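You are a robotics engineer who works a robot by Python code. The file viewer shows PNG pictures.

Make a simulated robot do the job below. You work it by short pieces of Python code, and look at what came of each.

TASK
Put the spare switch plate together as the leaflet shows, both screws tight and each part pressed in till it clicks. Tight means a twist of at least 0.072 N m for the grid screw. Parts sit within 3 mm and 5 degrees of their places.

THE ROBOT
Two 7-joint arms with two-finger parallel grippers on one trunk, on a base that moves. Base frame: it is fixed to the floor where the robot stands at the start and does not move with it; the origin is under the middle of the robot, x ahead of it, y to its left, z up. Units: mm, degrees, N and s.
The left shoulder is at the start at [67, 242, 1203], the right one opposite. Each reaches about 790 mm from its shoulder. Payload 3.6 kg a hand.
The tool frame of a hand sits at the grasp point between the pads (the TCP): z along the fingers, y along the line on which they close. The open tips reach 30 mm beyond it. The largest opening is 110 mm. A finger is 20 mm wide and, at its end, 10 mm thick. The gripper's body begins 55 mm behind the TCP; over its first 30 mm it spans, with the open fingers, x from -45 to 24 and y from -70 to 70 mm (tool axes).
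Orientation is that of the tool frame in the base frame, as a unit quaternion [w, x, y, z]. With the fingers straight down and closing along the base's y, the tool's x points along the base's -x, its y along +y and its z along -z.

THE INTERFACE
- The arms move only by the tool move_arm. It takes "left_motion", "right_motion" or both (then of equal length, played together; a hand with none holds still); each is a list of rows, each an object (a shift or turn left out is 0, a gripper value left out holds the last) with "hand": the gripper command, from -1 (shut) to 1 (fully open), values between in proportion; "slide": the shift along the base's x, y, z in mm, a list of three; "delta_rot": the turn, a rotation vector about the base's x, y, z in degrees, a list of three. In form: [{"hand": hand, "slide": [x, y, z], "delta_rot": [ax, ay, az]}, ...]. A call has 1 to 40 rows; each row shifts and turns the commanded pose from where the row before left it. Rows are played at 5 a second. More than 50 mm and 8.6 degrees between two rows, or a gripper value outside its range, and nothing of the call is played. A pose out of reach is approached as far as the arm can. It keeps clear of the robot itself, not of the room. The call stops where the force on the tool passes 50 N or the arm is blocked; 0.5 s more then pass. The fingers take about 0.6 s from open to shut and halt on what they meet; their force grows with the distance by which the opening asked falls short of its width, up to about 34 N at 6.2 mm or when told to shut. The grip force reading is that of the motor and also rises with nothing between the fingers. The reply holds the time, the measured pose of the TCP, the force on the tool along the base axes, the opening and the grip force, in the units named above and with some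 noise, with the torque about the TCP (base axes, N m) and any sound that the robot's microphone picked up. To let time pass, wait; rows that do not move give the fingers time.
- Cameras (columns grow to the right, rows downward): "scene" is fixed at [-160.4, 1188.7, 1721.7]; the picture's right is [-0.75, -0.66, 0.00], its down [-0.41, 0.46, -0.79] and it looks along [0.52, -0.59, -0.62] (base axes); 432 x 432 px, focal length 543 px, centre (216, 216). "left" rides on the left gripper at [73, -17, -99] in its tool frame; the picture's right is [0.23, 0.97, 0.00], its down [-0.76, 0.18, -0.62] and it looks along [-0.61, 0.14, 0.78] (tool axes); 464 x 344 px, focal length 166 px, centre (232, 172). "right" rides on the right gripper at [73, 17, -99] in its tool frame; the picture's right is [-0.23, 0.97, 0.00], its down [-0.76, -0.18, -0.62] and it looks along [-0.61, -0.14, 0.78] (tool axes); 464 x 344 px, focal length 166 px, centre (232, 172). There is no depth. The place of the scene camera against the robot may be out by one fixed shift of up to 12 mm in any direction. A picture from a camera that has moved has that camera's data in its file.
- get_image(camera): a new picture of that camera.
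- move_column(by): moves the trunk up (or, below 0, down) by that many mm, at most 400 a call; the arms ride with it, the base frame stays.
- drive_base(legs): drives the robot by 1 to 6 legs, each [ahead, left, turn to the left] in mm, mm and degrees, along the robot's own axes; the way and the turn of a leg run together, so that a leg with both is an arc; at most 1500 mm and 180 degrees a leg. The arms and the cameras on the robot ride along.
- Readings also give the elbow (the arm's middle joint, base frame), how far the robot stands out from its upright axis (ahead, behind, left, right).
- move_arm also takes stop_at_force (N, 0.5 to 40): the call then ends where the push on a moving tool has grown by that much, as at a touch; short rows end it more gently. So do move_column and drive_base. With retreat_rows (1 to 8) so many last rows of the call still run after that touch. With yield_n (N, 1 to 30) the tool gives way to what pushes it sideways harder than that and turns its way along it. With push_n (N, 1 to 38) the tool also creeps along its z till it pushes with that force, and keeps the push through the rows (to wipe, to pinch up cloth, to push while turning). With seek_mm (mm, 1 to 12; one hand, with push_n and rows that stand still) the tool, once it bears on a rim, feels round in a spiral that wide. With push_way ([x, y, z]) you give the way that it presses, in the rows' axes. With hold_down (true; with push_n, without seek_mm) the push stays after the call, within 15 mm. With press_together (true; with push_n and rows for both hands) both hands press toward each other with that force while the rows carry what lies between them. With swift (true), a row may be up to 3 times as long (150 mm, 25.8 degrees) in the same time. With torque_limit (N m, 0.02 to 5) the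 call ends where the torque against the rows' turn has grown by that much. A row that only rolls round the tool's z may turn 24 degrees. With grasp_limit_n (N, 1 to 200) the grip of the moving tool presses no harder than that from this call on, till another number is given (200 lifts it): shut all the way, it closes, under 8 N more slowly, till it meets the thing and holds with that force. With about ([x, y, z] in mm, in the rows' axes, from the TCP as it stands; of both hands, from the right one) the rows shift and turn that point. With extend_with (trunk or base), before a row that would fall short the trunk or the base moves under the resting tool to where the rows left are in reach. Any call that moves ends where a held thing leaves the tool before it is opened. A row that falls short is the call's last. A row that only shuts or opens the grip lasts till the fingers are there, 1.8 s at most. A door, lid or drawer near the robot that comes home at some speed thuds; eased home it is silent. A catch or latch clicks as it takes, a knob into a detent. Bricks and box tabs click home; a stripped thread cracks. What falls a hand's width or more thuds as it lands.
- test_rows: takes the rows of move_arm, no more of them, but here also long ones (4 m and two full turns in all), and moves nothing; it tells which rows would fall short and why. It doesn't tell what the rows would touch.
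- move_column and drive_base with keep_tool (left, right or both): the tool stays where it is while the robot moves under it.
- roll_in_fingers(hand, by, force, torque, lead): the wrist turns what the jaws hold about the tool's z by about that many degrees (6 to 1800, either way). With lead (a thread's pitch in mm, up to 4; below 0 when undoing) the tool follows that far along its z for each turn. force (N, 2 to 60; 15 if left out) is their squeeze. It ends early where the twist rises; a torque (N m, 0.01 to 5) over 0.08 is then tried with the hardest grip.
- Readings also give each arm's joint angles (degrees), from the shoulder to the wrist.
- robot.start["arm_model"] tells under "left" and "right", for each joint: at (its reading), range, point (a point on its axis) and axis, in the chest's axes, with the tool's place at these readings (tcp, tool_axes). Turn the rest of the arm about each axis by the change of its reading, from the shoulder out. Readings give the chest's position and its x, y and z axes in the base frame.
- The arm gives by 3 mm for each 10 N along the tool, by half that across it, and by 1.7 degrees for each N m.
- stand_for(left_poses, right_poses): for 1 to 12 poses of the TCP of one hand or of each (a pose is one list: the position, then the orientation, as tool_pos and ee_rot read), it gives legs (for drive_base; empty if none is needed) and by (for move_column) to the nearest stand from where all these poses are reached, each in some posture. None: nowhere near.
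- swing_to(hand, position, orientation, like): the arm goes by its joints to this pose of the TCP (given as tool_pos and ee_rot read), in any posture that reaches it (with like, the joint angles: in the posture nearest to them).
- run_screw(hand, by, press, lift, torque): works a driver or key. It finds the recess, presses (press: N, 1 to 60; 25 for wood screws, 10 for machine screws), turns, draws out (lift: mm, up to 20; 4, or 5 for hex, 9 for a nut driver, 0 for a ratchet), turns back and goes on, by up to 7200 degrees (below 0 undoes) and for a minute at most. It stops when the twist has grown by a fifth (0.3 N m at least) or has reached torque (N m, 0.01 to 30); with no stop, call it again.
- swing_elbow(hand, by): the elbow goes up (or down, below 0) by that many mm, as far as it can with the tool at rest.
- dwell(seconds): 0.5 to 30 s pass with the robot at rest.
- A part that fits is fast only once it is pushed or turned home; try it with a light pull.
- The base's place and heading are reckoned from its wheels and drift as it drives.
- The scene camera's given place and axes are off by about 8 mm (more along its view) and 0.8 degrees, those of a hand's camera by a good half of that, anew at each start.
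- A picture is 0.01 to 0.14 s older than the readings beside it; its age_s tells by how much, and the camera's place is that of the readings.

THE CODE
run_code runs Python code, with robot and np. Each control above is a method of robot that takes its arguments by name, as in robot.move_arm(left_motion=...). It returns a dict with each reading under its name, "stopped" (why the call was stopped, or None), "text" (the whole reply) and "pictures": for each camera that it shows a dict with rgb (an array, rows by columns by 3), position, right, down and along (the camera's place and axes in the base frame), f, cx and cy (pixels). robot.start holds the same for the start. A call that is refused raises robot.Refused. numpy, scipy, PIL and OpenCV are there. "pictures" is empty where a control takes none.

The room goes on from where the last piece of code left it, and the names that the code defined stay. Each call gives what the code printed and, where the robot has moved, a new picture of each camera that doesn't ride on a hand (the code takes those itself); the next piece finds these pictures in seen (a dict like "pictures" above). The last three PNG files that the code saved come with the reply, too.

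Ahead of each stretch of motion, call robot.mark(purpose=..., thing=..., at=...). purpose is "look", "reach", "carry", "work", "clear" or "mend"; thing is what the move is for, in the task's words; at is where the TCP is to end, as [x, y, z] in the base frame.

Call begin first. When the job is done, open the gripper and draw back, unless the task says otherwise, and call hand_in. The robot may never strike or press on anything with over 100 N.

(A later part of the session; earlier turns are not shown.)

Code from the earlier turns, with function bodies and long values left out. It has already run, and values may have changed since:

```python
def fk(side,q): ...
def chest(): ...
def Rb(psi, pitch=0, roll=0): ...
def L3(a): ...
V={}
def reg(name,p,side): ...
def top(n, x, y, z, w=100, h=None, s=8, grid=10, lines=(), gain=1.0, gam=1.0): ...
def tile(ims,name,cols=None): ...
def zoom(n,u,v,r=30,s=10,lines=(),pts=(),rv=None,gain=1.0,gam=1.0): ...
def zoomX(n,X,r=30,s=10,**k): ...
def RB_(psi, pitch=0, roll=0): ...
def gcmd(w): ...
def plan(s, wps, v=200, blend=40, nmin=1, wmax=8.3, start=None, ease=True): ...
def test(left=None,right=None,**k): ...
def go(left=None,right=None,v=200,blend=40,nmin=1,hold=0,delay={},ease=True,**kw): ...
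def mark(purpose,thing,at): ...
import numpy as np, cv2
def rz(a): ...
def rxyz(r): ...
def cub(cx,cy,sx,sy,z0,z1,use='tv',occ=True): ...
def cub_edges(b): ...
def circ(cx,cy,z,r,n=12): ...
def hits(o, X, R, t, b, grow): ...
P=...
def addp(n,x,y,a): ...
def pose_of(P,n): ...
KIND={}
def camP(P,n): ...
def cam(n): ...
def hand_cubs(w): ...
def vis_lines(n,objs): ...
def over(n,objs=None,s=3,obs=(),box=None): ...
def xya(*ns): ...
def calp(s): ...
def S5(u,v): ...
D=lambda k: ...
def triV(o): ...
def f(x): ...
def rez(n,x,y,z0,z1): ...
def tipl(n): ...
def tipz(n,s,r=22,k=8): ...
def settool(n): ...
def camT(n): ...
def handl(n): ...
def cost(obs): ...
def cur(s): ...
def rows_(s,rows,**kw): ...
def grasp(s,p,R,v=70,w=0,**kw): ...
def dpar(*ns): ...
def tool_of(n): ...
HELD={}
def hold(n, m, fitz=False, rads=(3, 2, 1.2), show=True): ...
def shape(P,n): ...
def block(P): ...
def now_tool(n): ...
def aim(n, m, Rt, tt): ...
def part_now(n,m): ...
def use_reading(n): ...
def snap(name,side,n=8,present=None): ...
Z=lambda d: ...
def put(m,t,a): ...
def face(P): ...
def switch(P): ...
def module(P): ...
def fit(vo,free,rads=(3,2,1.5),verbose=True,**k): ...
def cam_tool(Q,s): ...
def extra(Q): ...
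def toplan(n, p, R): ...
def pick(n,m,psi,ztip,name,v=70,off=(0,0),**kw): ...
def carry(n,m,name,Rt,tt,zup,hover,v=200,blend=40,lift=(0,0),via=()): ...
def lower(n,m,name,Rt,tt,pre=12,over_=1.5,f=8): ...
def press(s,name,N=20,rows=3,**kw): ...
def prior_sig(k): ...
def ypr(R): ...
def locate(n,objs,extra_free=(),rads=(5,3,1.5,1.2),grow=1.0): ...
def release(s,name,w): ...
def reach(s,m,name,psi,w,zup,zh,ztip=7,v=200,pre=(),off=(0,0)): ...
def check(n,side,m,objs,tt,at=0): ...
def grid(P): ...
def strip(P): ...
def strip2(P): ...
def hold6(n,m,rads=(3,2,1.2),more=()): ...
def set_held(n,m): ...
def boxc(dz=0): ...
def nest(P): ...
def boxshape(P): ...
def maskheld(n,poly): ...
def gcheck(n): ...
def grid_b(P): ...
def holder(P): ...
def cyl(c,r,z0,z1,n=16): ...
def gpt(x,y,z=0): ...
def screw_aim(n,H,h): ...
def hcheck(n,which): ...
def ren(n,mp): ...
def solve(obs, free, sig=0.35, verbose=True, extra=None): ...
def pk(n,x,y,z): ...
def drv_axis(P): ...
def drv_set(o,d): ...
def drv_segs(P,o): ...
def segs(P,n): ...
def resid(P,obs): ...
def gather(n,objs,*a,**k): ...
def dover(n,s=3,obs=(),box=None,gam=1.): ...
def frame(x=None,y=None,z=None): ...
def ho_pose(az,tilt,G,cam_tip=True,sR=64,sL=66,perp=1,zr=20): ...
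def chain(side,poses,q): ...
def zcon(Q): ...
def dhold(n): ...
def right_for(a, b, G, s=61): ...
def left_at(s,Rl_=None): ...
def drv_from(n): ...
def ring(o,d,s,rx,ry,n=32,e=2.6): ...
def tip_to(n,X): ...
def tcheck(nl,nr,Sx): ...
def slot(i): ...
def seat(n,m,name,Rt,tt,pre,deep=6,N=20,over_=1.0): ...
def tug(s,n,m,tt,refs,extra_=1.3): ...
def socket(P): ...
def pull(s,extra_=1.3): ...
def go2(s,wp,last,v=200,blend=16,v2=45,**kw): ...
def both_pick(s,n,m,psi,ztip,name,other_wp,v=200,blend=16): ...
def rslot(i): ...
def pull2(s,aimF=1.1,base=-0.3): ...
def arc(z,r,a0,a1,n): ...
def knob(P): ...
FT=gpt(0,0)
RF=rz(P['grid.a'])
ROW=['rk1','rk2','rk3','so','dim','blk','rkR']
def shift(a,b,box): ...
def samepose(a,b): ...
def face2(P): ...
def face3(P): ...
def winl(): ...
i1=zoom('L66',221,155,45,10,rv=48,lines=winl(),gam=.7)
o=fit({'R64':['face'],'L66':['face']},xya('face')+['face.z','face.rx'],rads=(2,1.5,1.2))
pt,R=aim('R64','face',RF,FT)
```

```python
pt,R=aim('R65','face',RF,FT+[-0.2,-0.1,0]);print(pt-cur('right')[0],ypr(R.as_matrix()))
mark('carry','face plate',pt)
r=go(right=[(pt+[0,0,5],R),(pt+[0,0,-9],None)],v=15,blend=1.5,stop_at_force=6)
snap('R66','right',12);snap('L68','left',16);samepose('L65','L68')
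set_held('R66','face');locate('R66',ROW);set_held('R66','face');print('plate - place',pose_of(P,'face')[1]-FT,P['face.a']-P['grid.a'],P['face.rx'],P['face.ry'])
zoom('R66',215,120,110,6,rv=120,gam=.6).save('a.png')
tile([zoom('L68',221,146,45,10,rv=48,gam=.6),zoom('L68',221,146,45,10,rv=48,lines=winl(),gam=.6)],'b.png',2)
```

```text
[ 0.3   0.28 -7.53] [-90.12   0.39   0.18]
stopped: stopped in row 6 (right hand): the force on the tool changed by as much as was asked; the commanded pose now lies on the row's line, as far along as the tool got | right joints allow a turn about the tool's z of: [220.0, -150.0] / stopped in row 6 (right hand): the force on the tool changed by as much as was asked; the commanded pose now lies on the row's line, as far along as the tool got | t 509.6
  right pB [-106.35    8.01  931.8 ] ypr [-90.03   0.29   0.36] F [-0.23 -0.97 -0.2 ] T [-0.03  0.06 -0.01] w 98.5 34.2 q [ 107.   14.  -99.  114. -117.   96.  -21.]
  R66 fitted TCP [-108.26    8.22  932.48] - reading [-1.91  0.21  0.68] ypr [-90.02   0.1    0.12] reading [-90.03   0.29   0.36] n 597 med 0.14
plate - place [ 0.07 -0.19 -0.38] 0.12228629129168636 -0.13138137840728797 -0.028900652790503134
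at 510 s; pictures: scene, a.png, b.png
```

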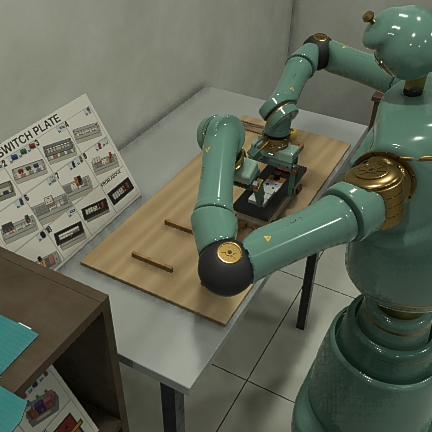

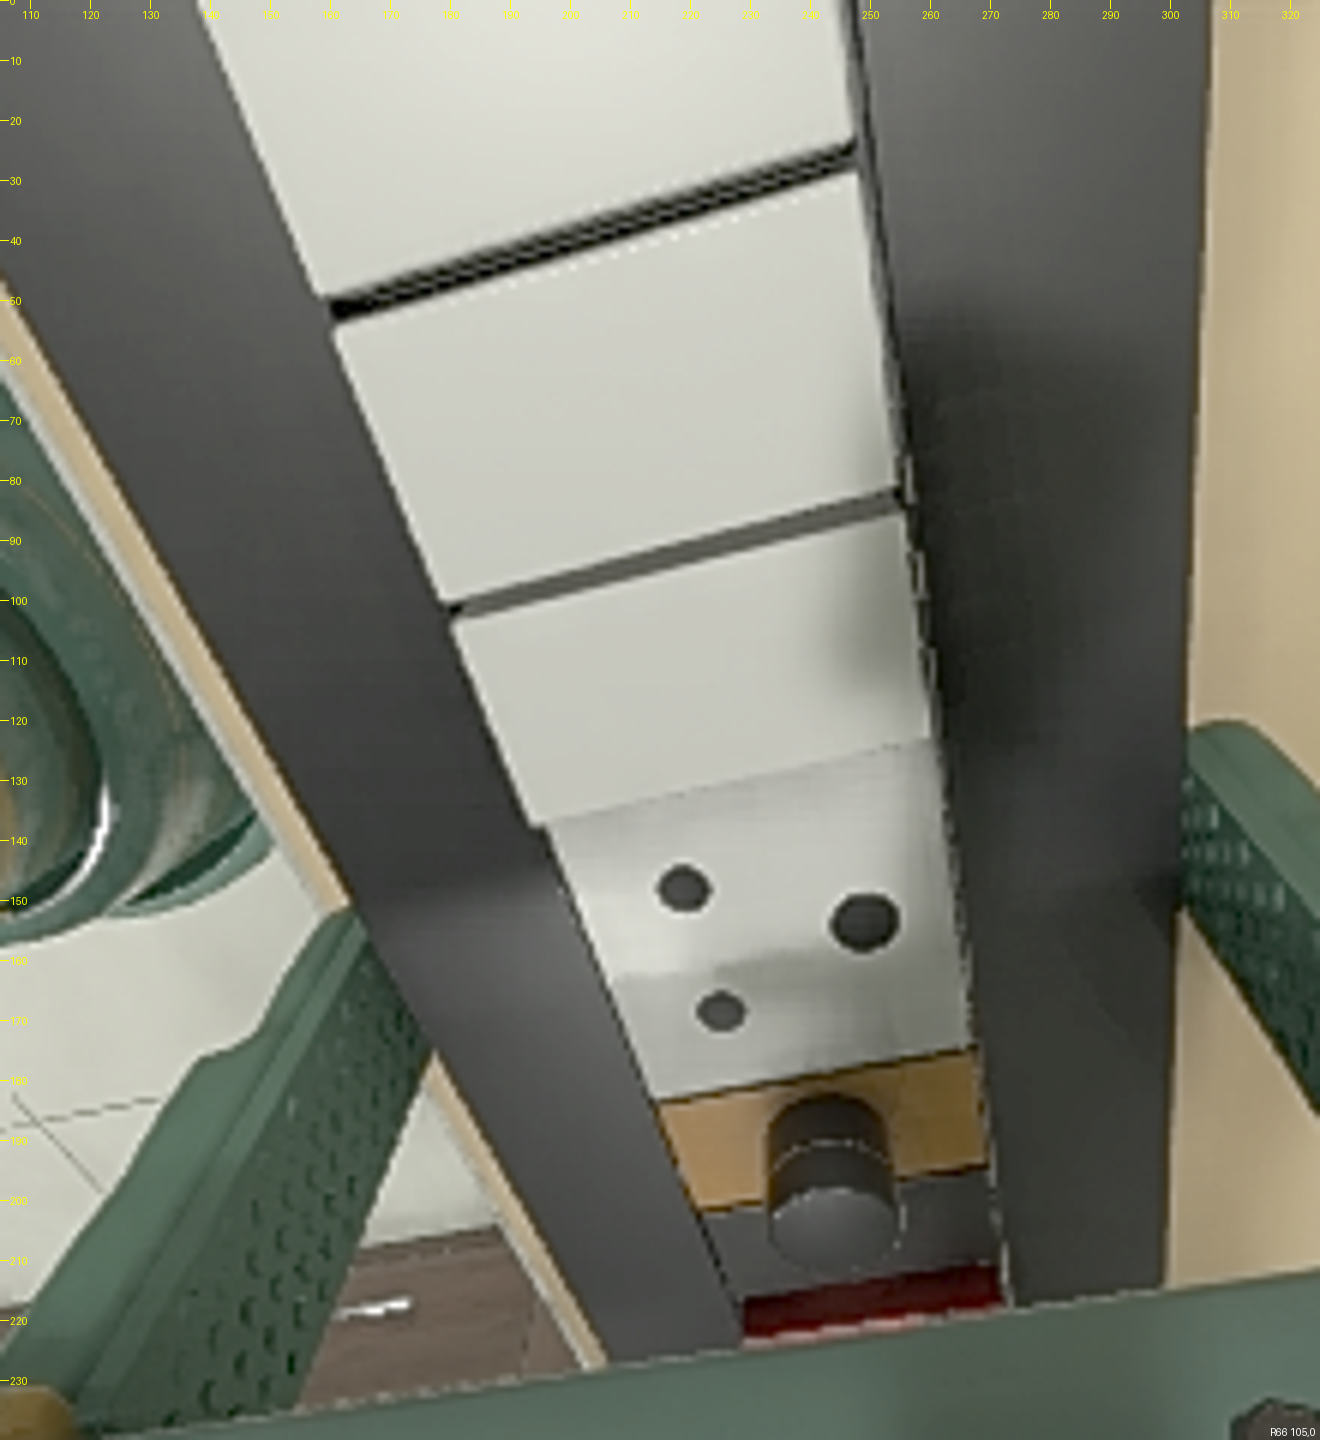

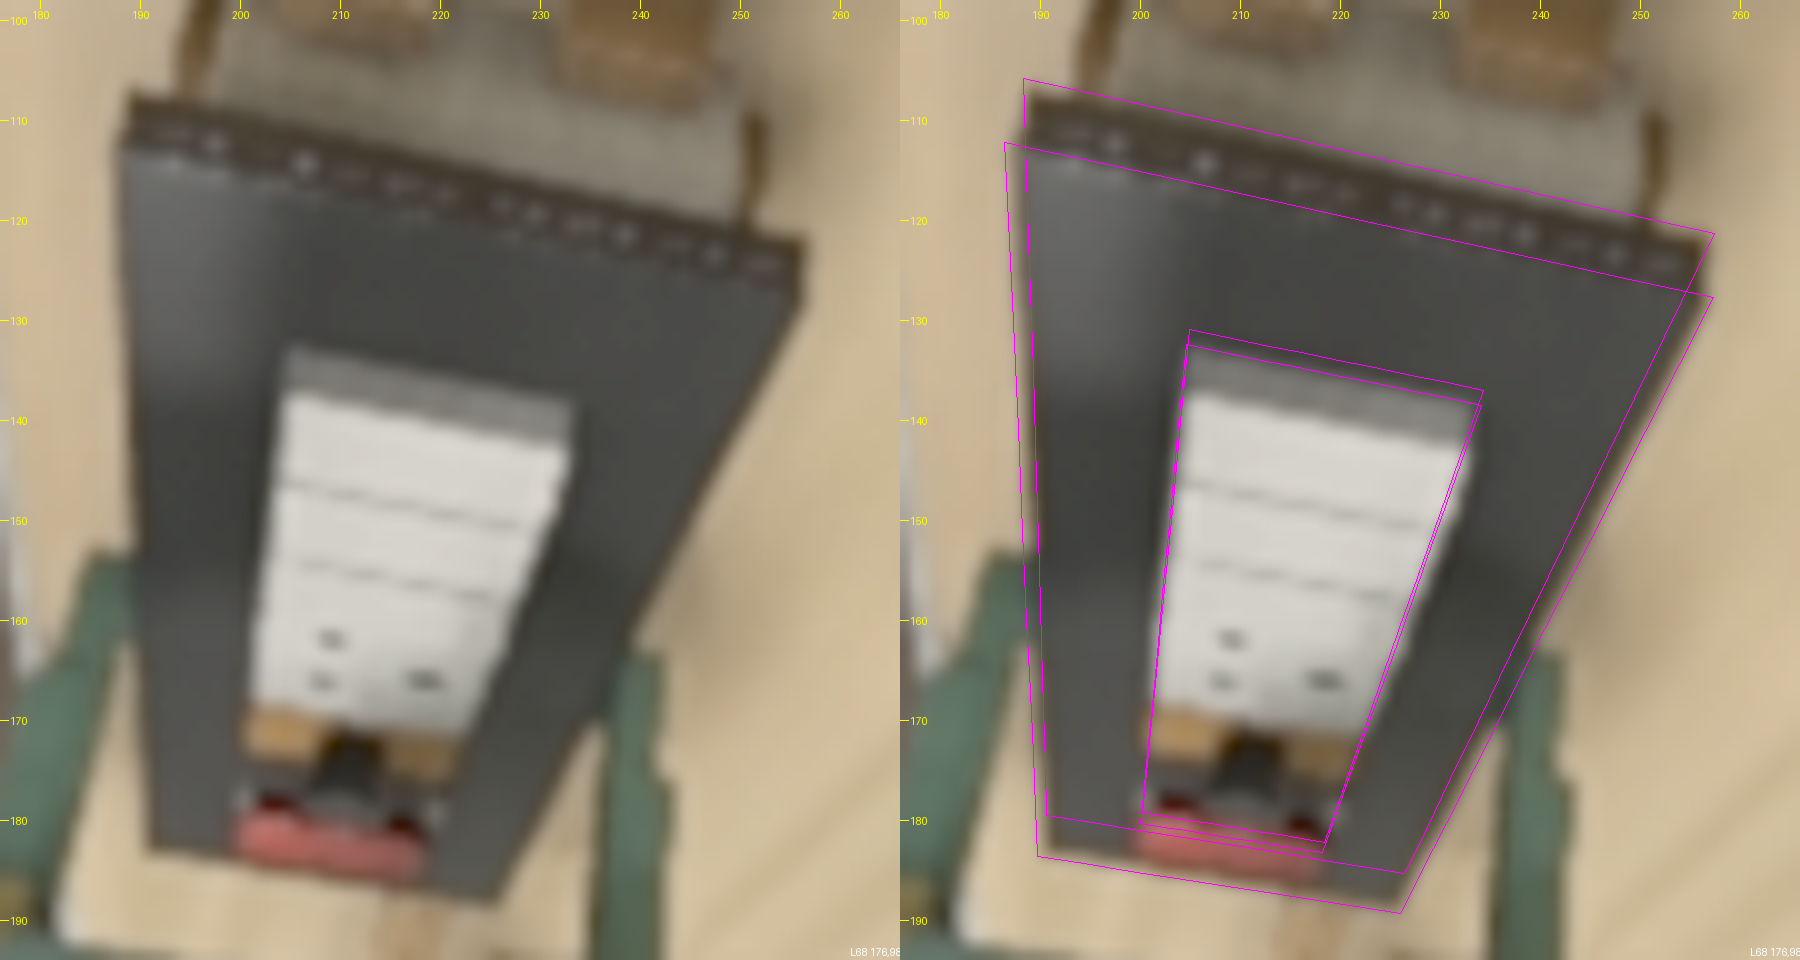

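```python
r=press('right','face plate',22,rows=4)
snap('R67','right',12);snap('L69','left',16);samepose('L65','L69')
set_held('R67','face');locate('R67',ROW);set_held('R67','face');print('plate - place',pose_of(P,'face')[1]-FT,P['face.a']-P['grid.a'],P['face.rx'],P['face.ry'])
tile([zoom('L69',221,146,45,10,rv=48,gam=.6),zoom('L69',221,146,45,10,rv=48,lines=winl(),gam=.6)],'b.png',2)
```

```text
stopped: None | right joints allow a turn about the tool's z of: [220.0, -160.0] | t 510.6
  right pB [-106.64    8.08  931.3 ] ypr [-90.03   0.29   0.36] F [ 0.99 -1.05 21.1 ] T [-0.13  0.08  0.02] w 98.5 34.1 q [ 107.   14.  -99.  114. -117.   96.  -21.]
  cur [-106.64    8.08  931.3 ]
  R67 fitted TCP [-108.58    8.24  931.96] - reading [-1.94  0.16  0.66] ypr [-90.08   0.07   0.2 ] reading [-90.03   0.29   0.36] n 600 med 0.16
plate - place [-0.21 -0.19 -0.91] 0.07096975318631674 -0.15640502561495154 -0.10071361235518966
at 511 s; pictures: scene, b.png
```

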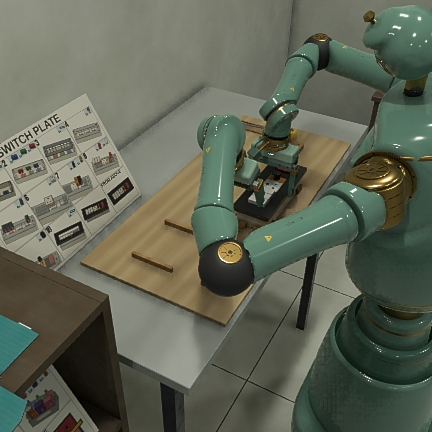

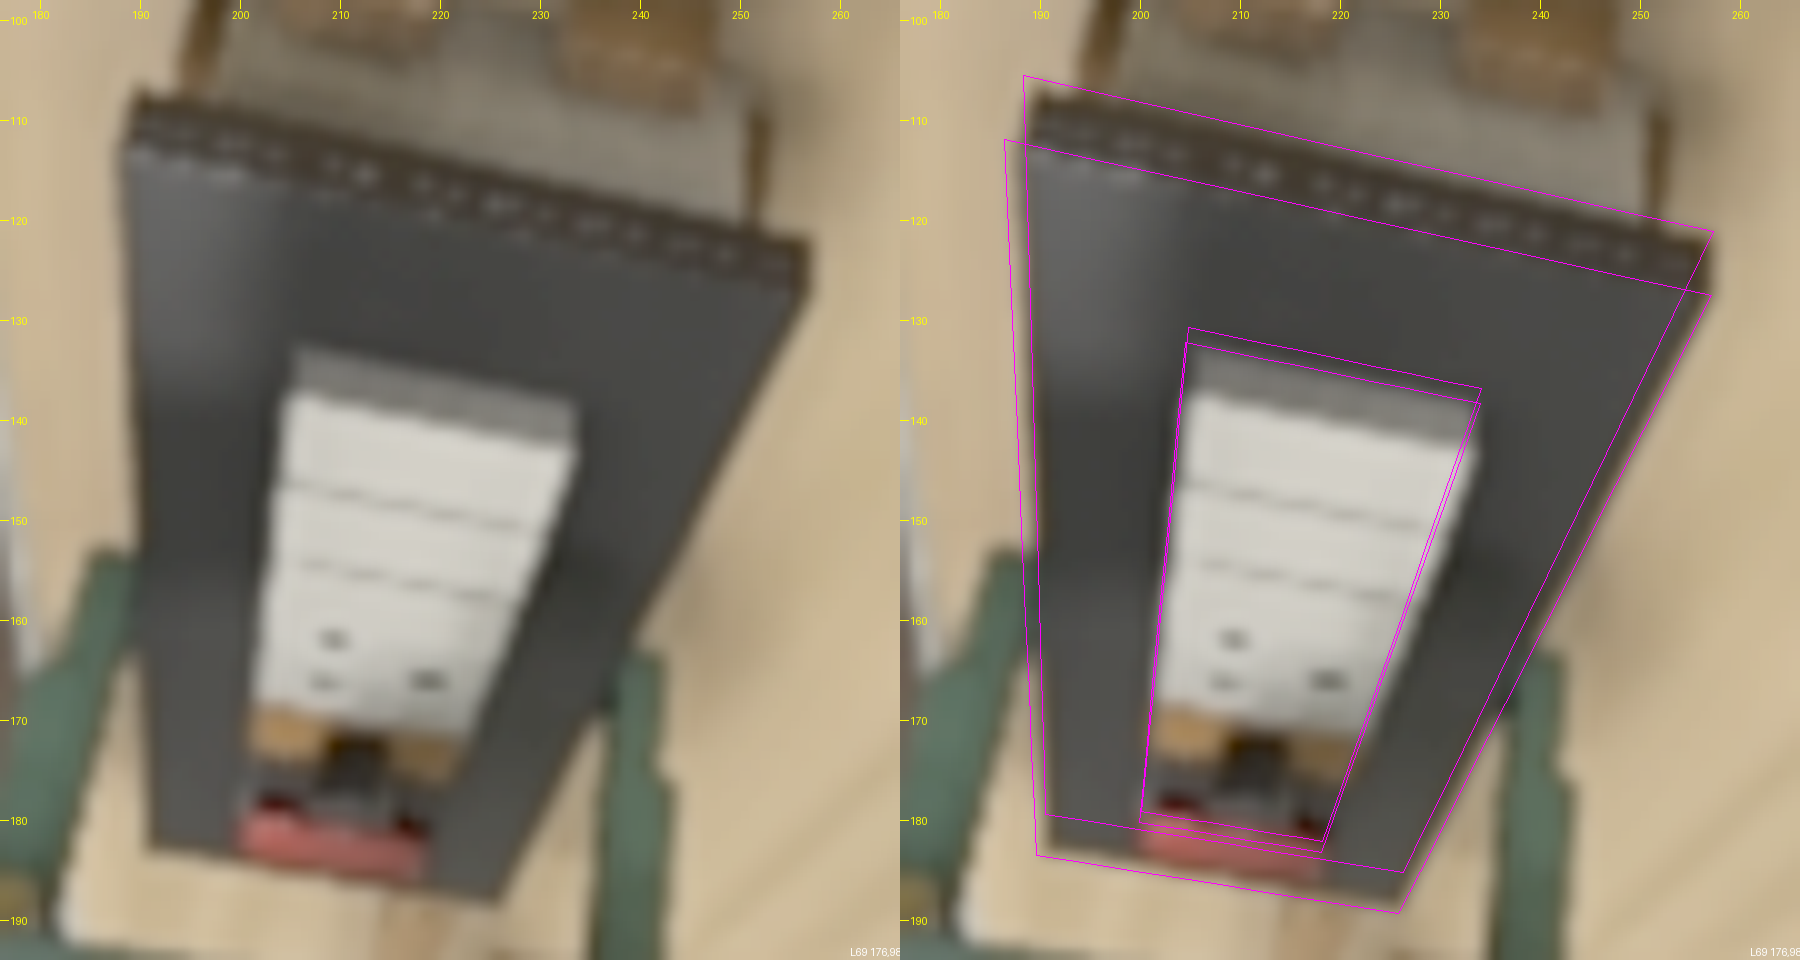

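```python
r=press('right','face plate',34,rows=5)
snap('R68','right',12);snap('L70','left',16);samepose('L65','L70')
set_held('R68','face');locate('R68',ROW);set_held('R68','face');print('plate - place',pose_of(P,'face')[1]-FT,P['face.a']-P['grid.a'],P['face.rx'],P['face.ry'])
tile([zoom('L70',221,146,45,10,rv=48,gam=.6),zoom('R68',215,120,100,4,rv=120,gam=.6,lines=winl())],'b.png',2)
```

```text
stopped: None | right joints allow a turn about the tool's z of: [220.0, -160.0] / heard: snap | t 511.9
  right pB [-108.61    8.02  931.3 ] ypr [-90.03   0.29   0.36] F [ 1.22 -7.98 33.7 ] T [-0.3   0.21  0.02] w 98.5 33.8 q [ 107.   14.  -99.  113. -117.   96.  -21.]
  cur [-108.61    8.02  931.3 ]
  R68 fitted TCP [-108.68    7.8   930.95] - reading [-0.07 -0.23 -0.35] ypr [-90.09   0.05   0.36] reading [-90.03   0.29   0.36] n 604 med 0.16
plate - place [-0.22 -0.64 -1.92] 0.05981289317714003 -0.18110666187819763 -0.2601628363740911
at 512 s; pictures: scene, b.png
```

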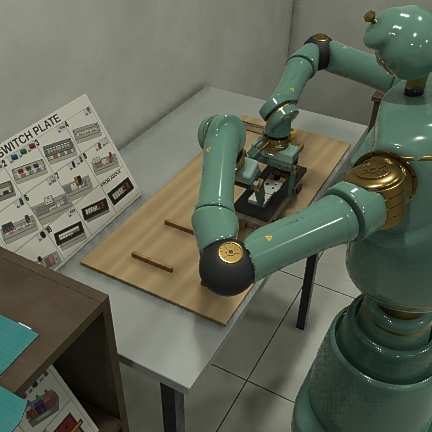

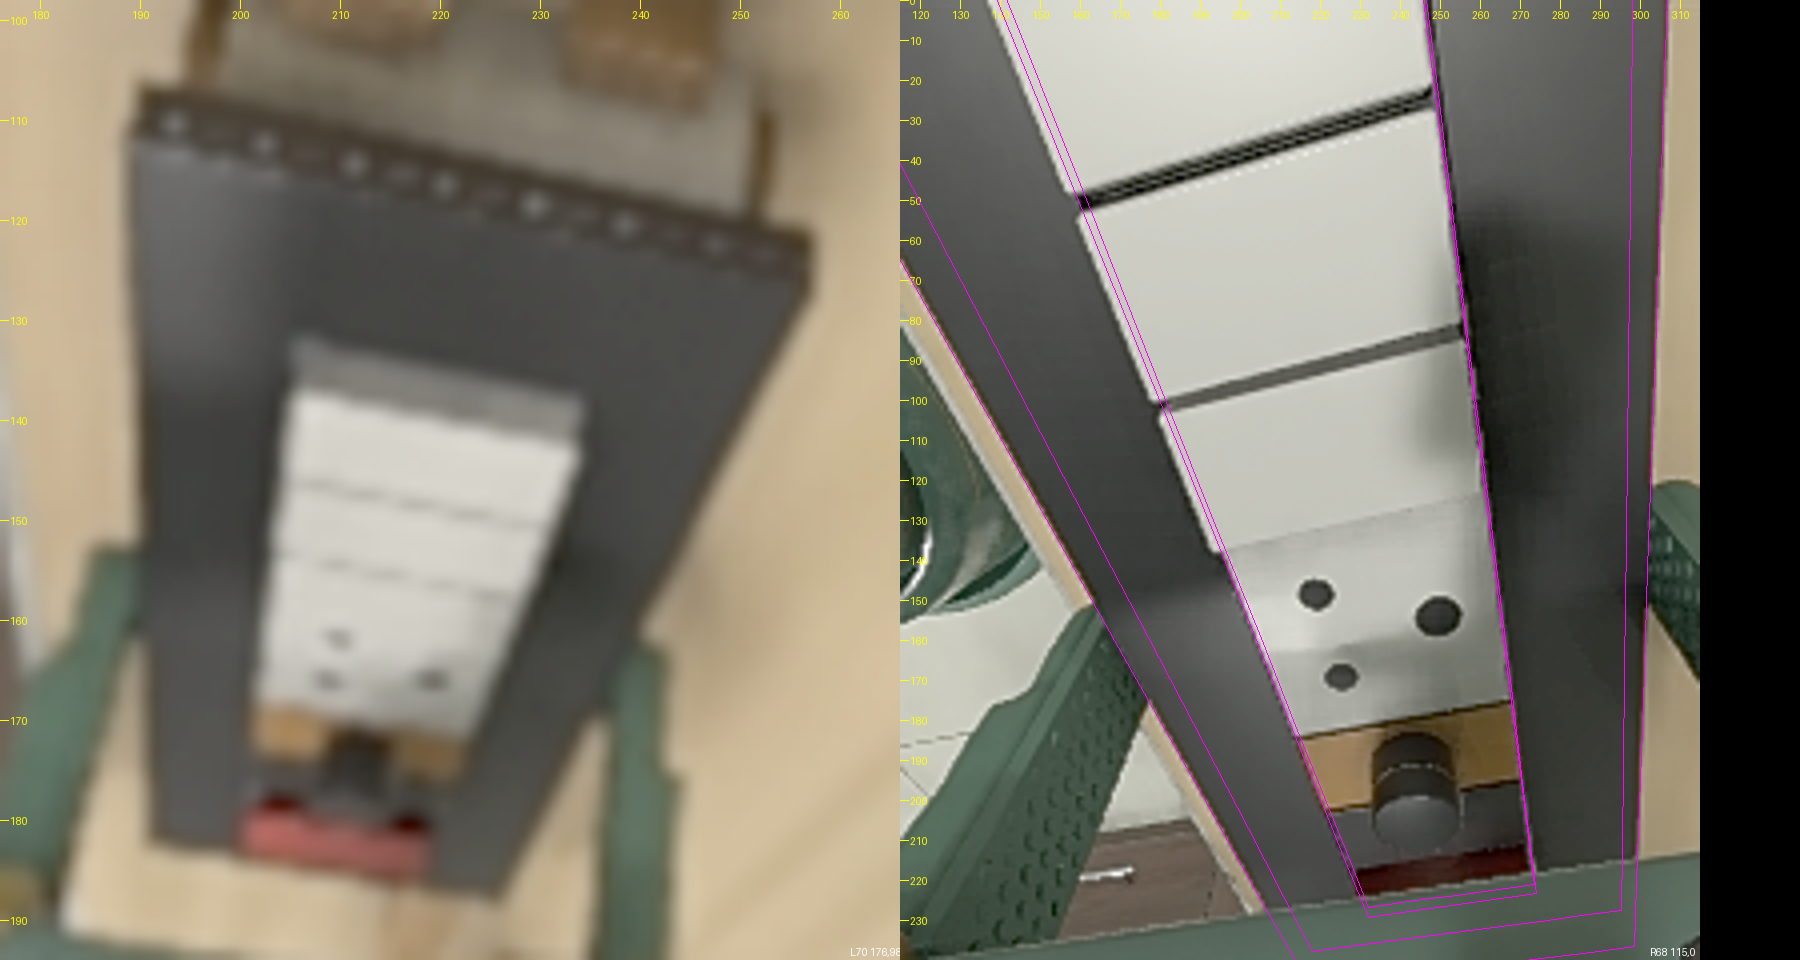

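```python
print(pull2('right',aimF=1.8,base=-0.9))
snap('R69','right',12)
set_held('R69','face');locate('R69',ROW);set_held('R69','face');print('plate - place',pose_of(P,'face')[1]-FT,P['face.a']-P['grid.a'],P['face.rx'],P['face.ry'])
```

```text
stopped: None | right joints allow a turn about the tool's z of: [220.0, -150.0] | t 512.9
  right pB [-108.51    8.    931.4 ] ypr [-90.03   0.29   0.36] F [ 0.36 -2.86  5.6 ] T [-0.01 -0.05 -0.01] w 98.5 34.4 q [ 107.   14.  -99.  114. -117.   96.  -20.]
  cur [-108.51    8.    931.4 ]
  eased to [0.66, -3.69, 6.0]
stopped: None | right joints allow a turn about the tool's z of: [220.0, -150.0] | t 513.8
  right pB [-108.51    8.    931.4 ] ypr [-90.03   0.29   0.36] F [ 0.77 -2.85 -2.6 ] T [ 0.04 -0.01 -0.03] w 98.5 33.6 q [ 107.   14.  -99.  114. -117.   96.  -20.]
  cur [-108.51    8.    931.4 ]
  pulled with [0.29, -2.69, -2.0]
(-2.0, False)
  R69 fitted TCP [-108.65    7.8   930.96] - reading [-0.14 -0.2  -0.44] ypr [-90.07   0.03   0.34] reading [-90.03   0.29   0.36] n 603 med 0.16
plate - place [-0.2  -0.65 -1.9 ] 0.07523105941584593 -0.19826878605519277 -0.23959868353294764
at 514 s; pictures: scene
```

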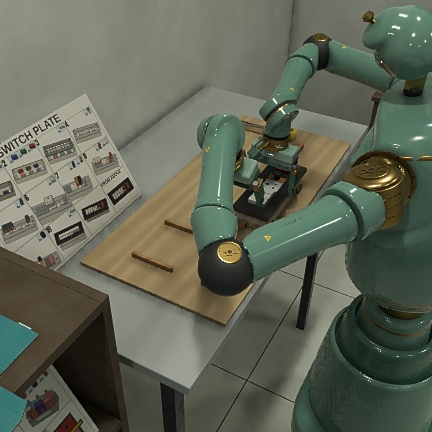

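```python
release('right','face plate',110)
p0,R0_=cur('right')
wp=[([p0[0],p0[1],1000],None,None),([p0[0]+10,-190,1060],None,None)]
test(right=wp,v=180,blend=25)
mark('clear','face plate',wp[-1][0])
r=go(right=wp,v=180,blend=25,hold=1)
snap('L71','left',16);snap('R70','right',12);snap('S7','scene',10)
zoom('L71',232,140,130,6,rv=100,gam=.75).save('a.png')
zoom('S7',250,205,125,6,rv=110).save('b.png')
zoom('R70',232,120,232,3,rv=120).save('c.png')
```

```text
stopped: None | right joints allow a turn about the tool's z of: [220.0, -150.0] | t 515.1
  right pB [-108.98    8.63  931.8 ] ypr [-90.03   0.29   0.36] F [ 0.02  0.1  -1.  ] T [-0.03  0.01  0.03] w 109.9 0.2 q [ 107.   14.  -99.  114. -117.   96.  -20.]
  cur [-108.98    8.63  931.8 ]
[10] every row is in reach
stopped: None | right joints allow a turn about the tool's z of: [250.0, -120.0] | t 517.7
  right pB [ -97.51 -190.04 1058.5 ] ypr [-90.03   0.29   0.36] F [0.87 0.21 0.5 ] T [ 0.    0.   -0.01] w 109.9 0.1 q [ 127.   52.  -97.  126. -106.  111.  -53.]
at 518 s; pictures: scene, a.png, b.png, c.png
```

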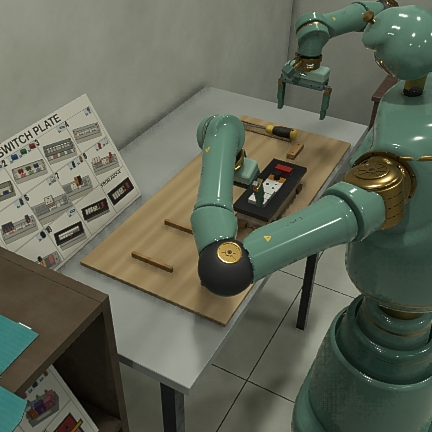

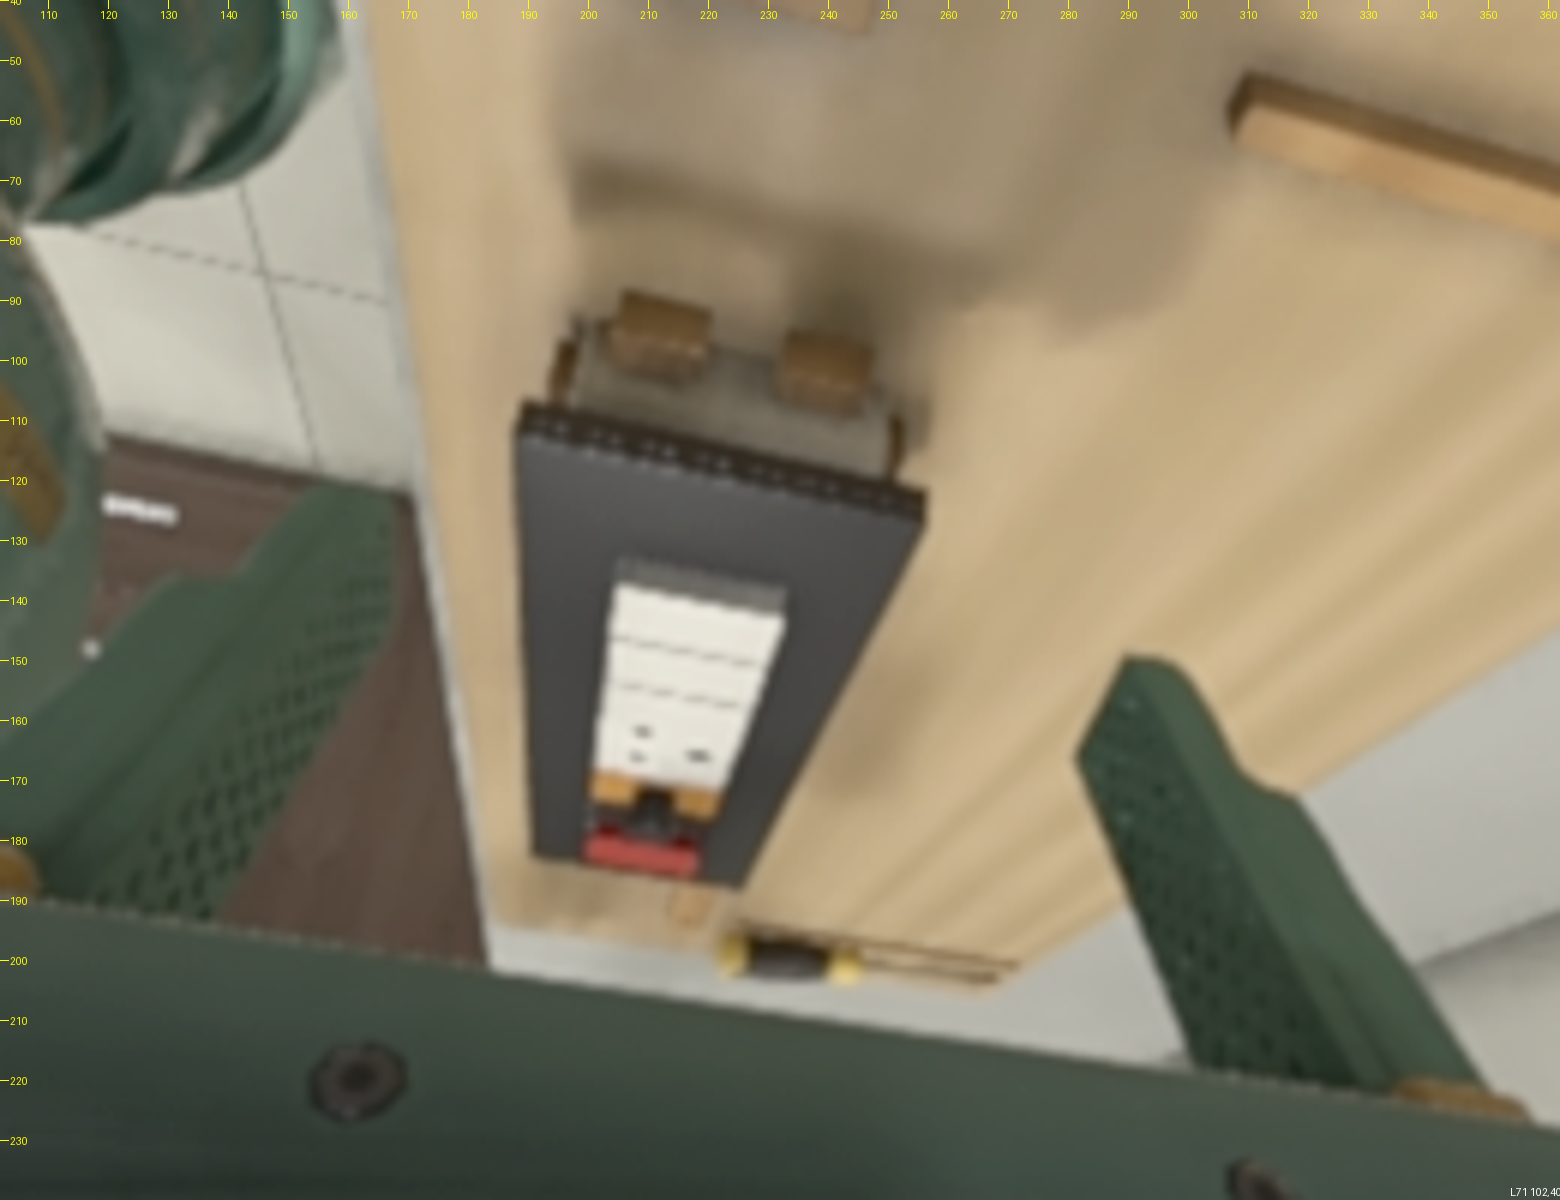

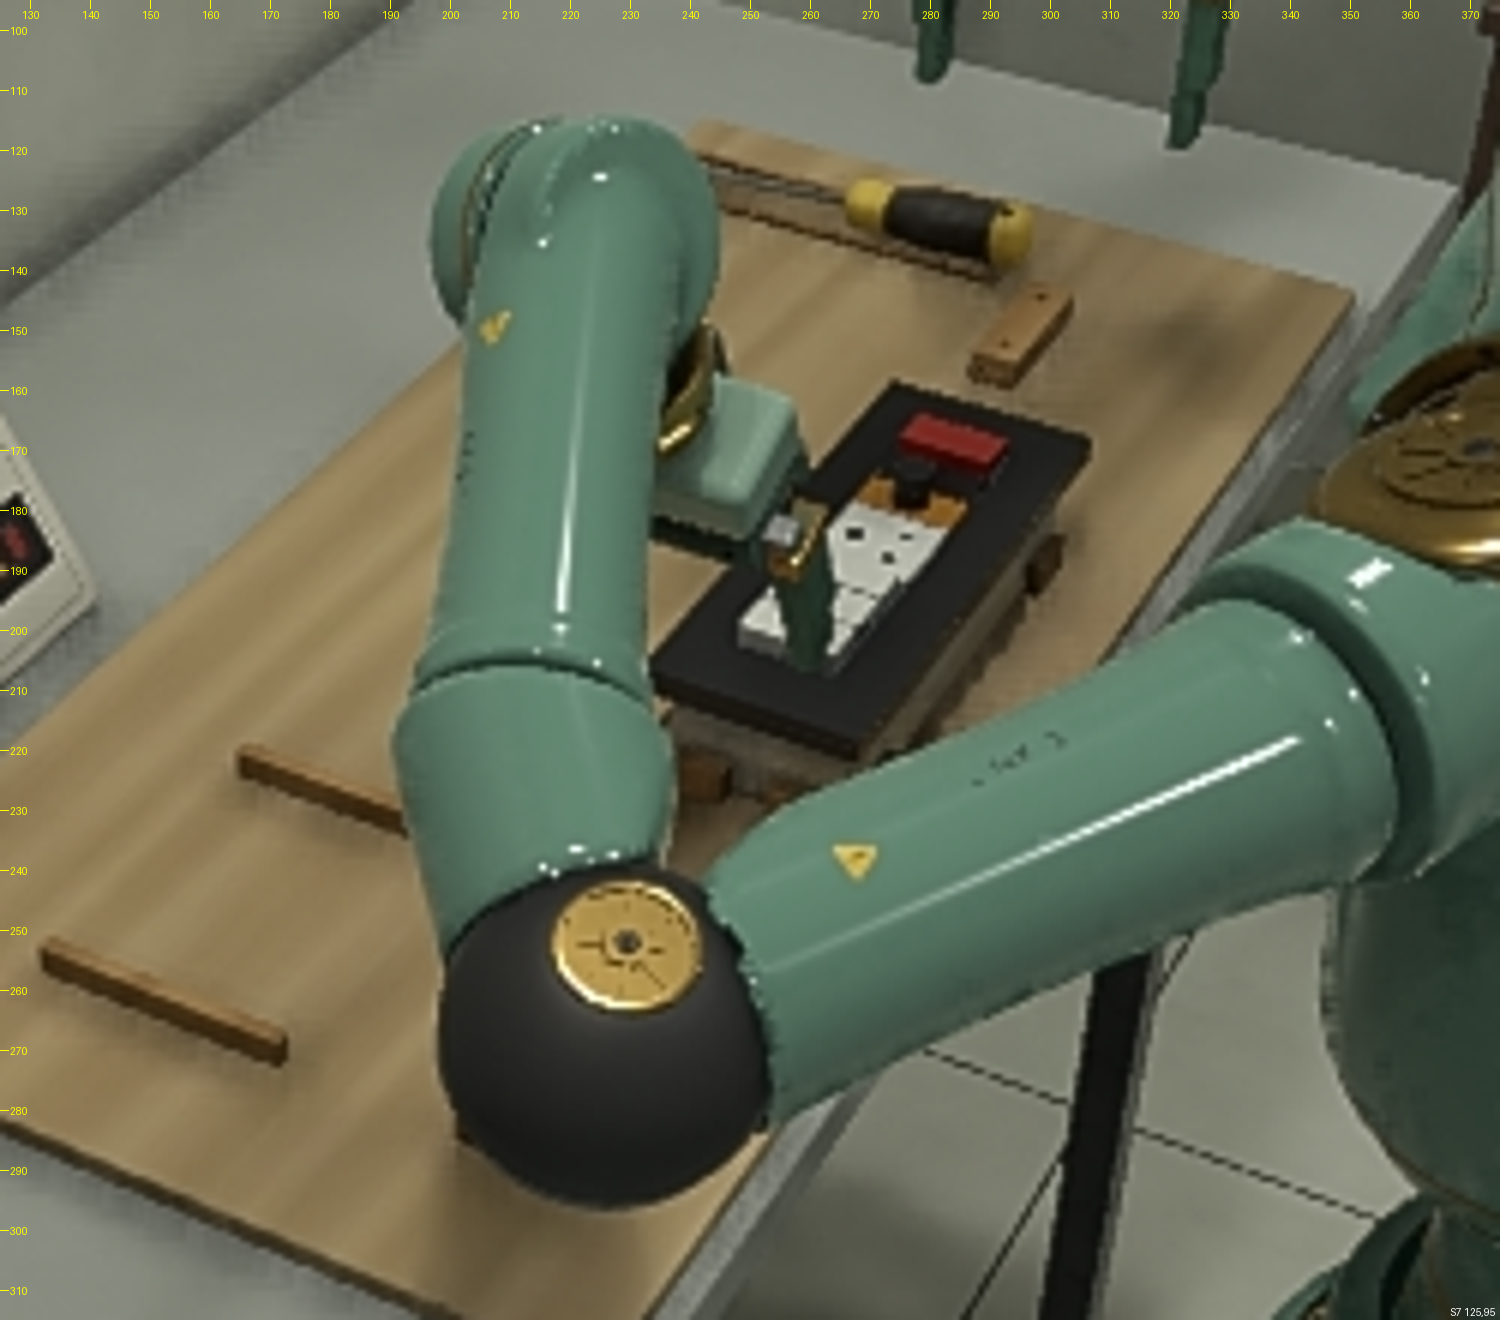

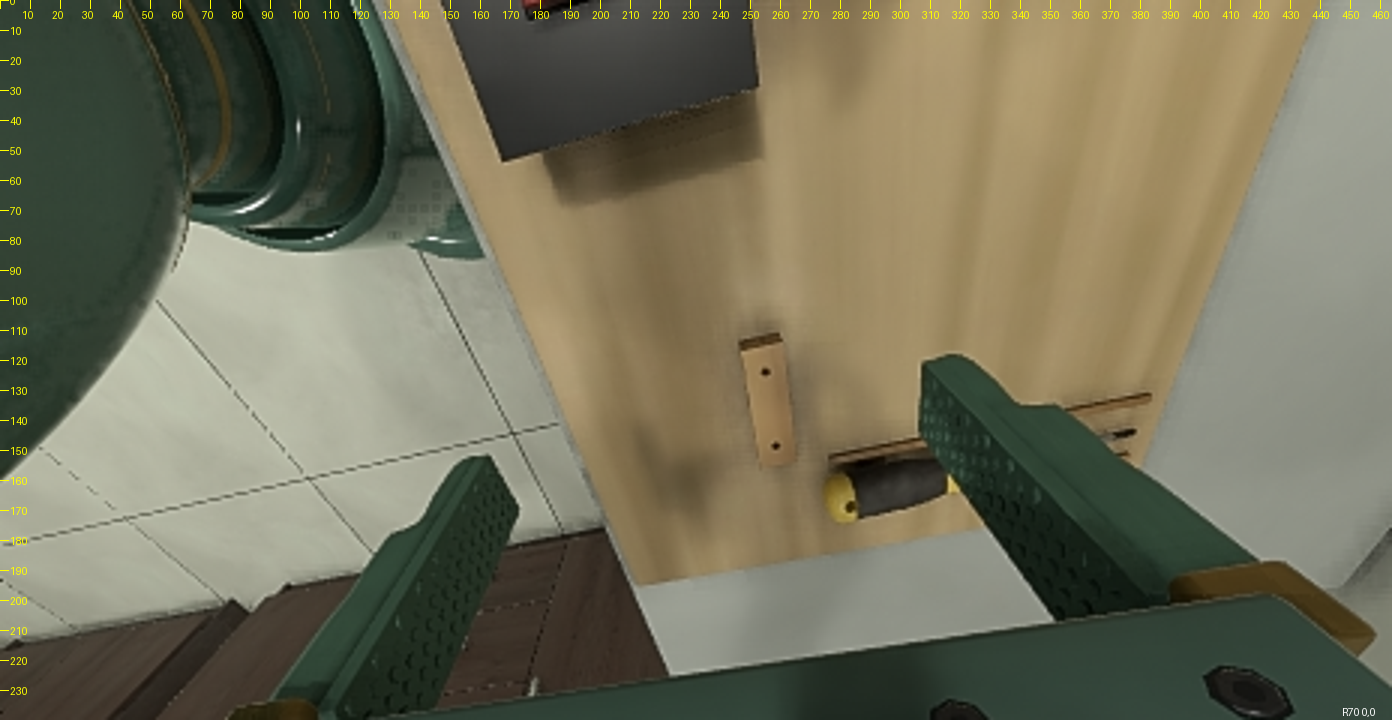

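```python
print(shift('L65','L71',(300,30,400,100)),shift('L65','L71',(203,141,228,170)))
print([k for k in V][:30])
import glob,os
print([ (f,os.path.getsize(f)) for f in glob.glob('*.png')][:30])
zoom('S7',72,190,72,9,rv=100).save('a.png')
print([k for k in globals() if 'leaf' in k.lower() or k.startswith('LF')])
```

```text
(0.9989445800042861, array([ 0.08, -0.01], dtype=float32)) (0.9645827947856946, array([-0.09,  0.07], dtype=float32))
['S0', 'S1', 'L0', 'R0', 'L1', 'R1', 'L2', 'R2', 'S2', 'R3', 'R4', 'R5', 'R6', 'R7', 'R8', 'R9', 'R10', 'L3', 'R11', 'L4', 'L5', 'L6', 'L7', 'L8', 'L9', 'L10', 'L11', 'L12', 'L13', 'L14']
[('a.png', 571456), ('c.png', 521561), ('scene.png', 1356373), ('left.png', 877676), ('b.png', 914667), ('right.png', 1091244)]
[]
at 518 s; pictures: a.png
```

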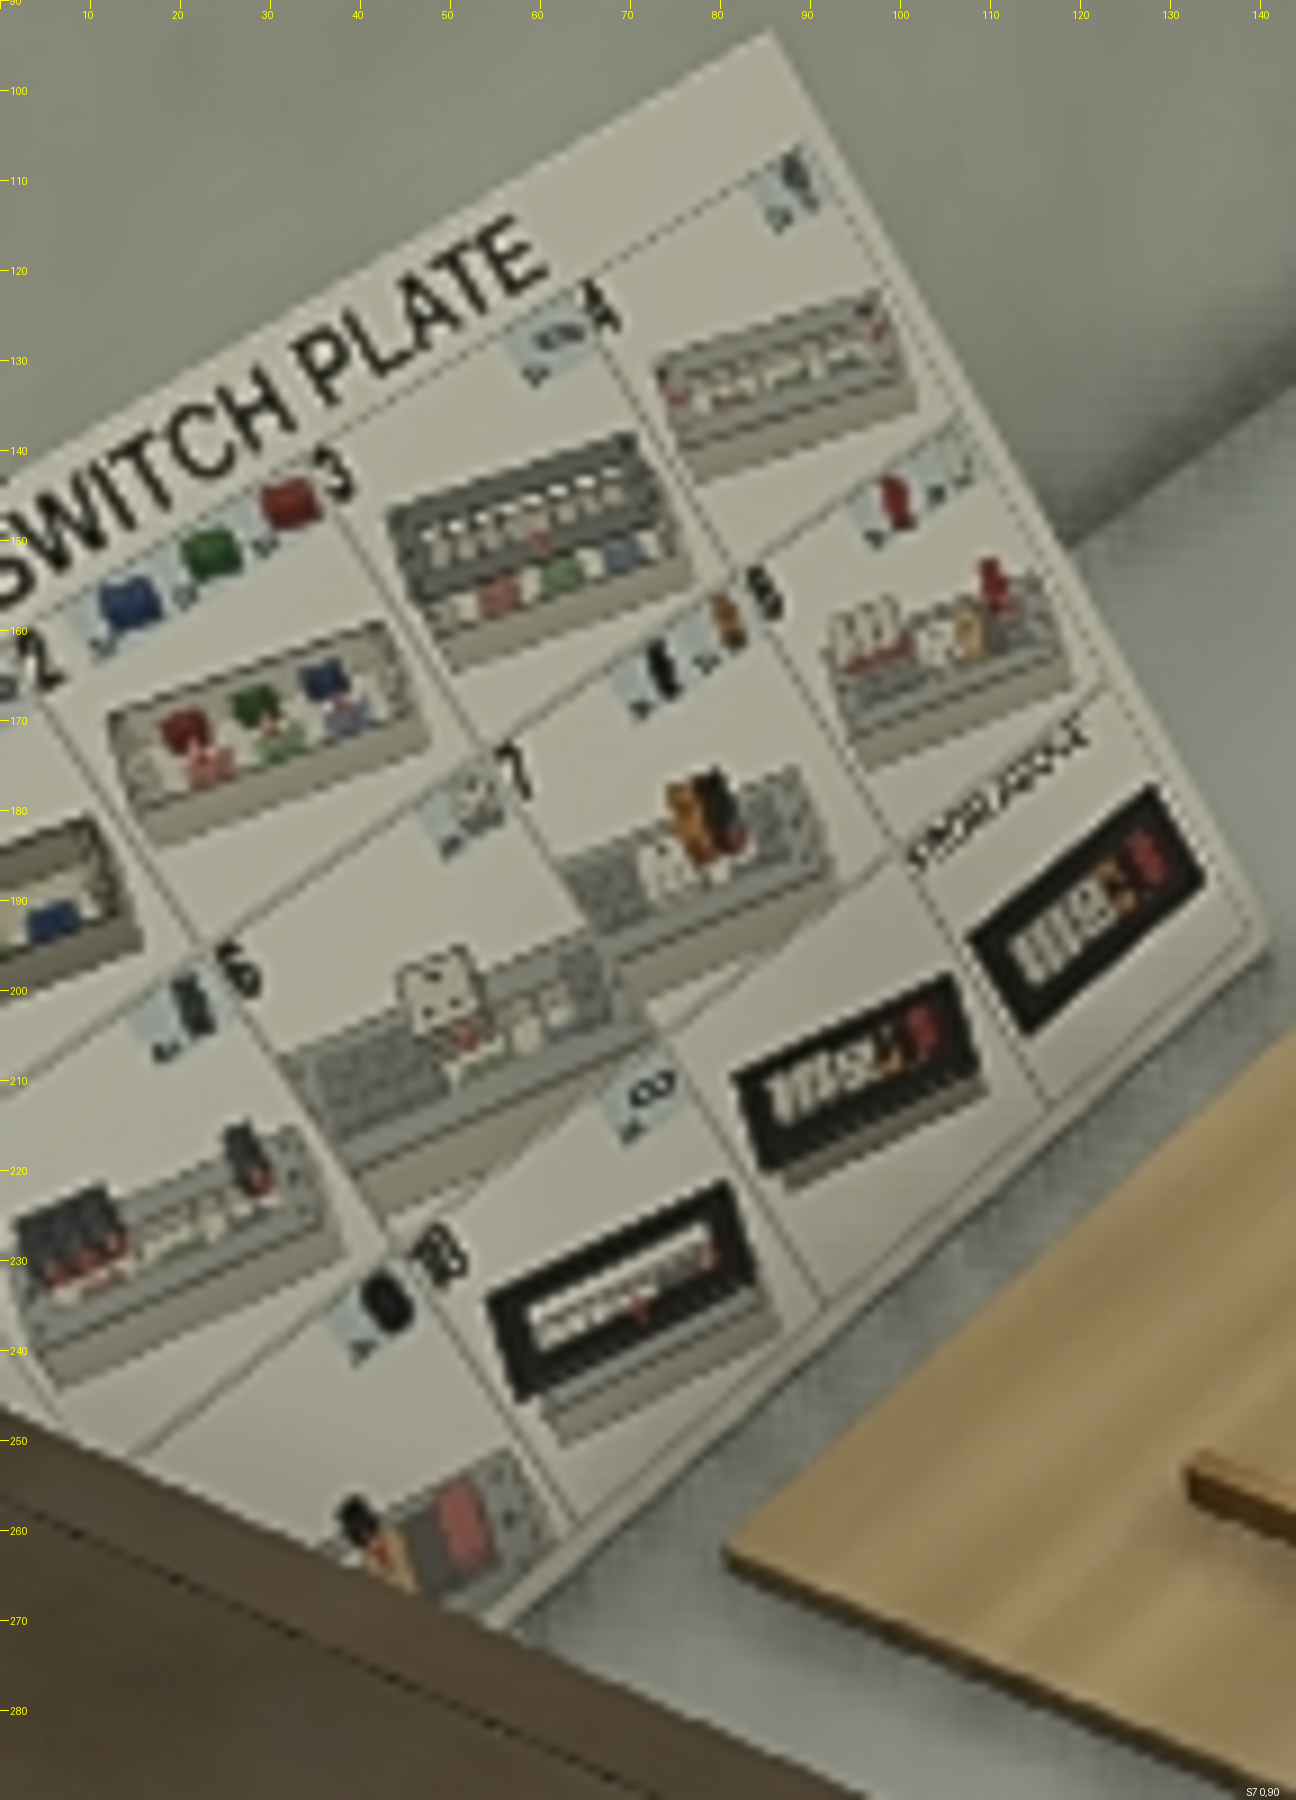

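Request:
hand_in()

```text
Handed in.
```

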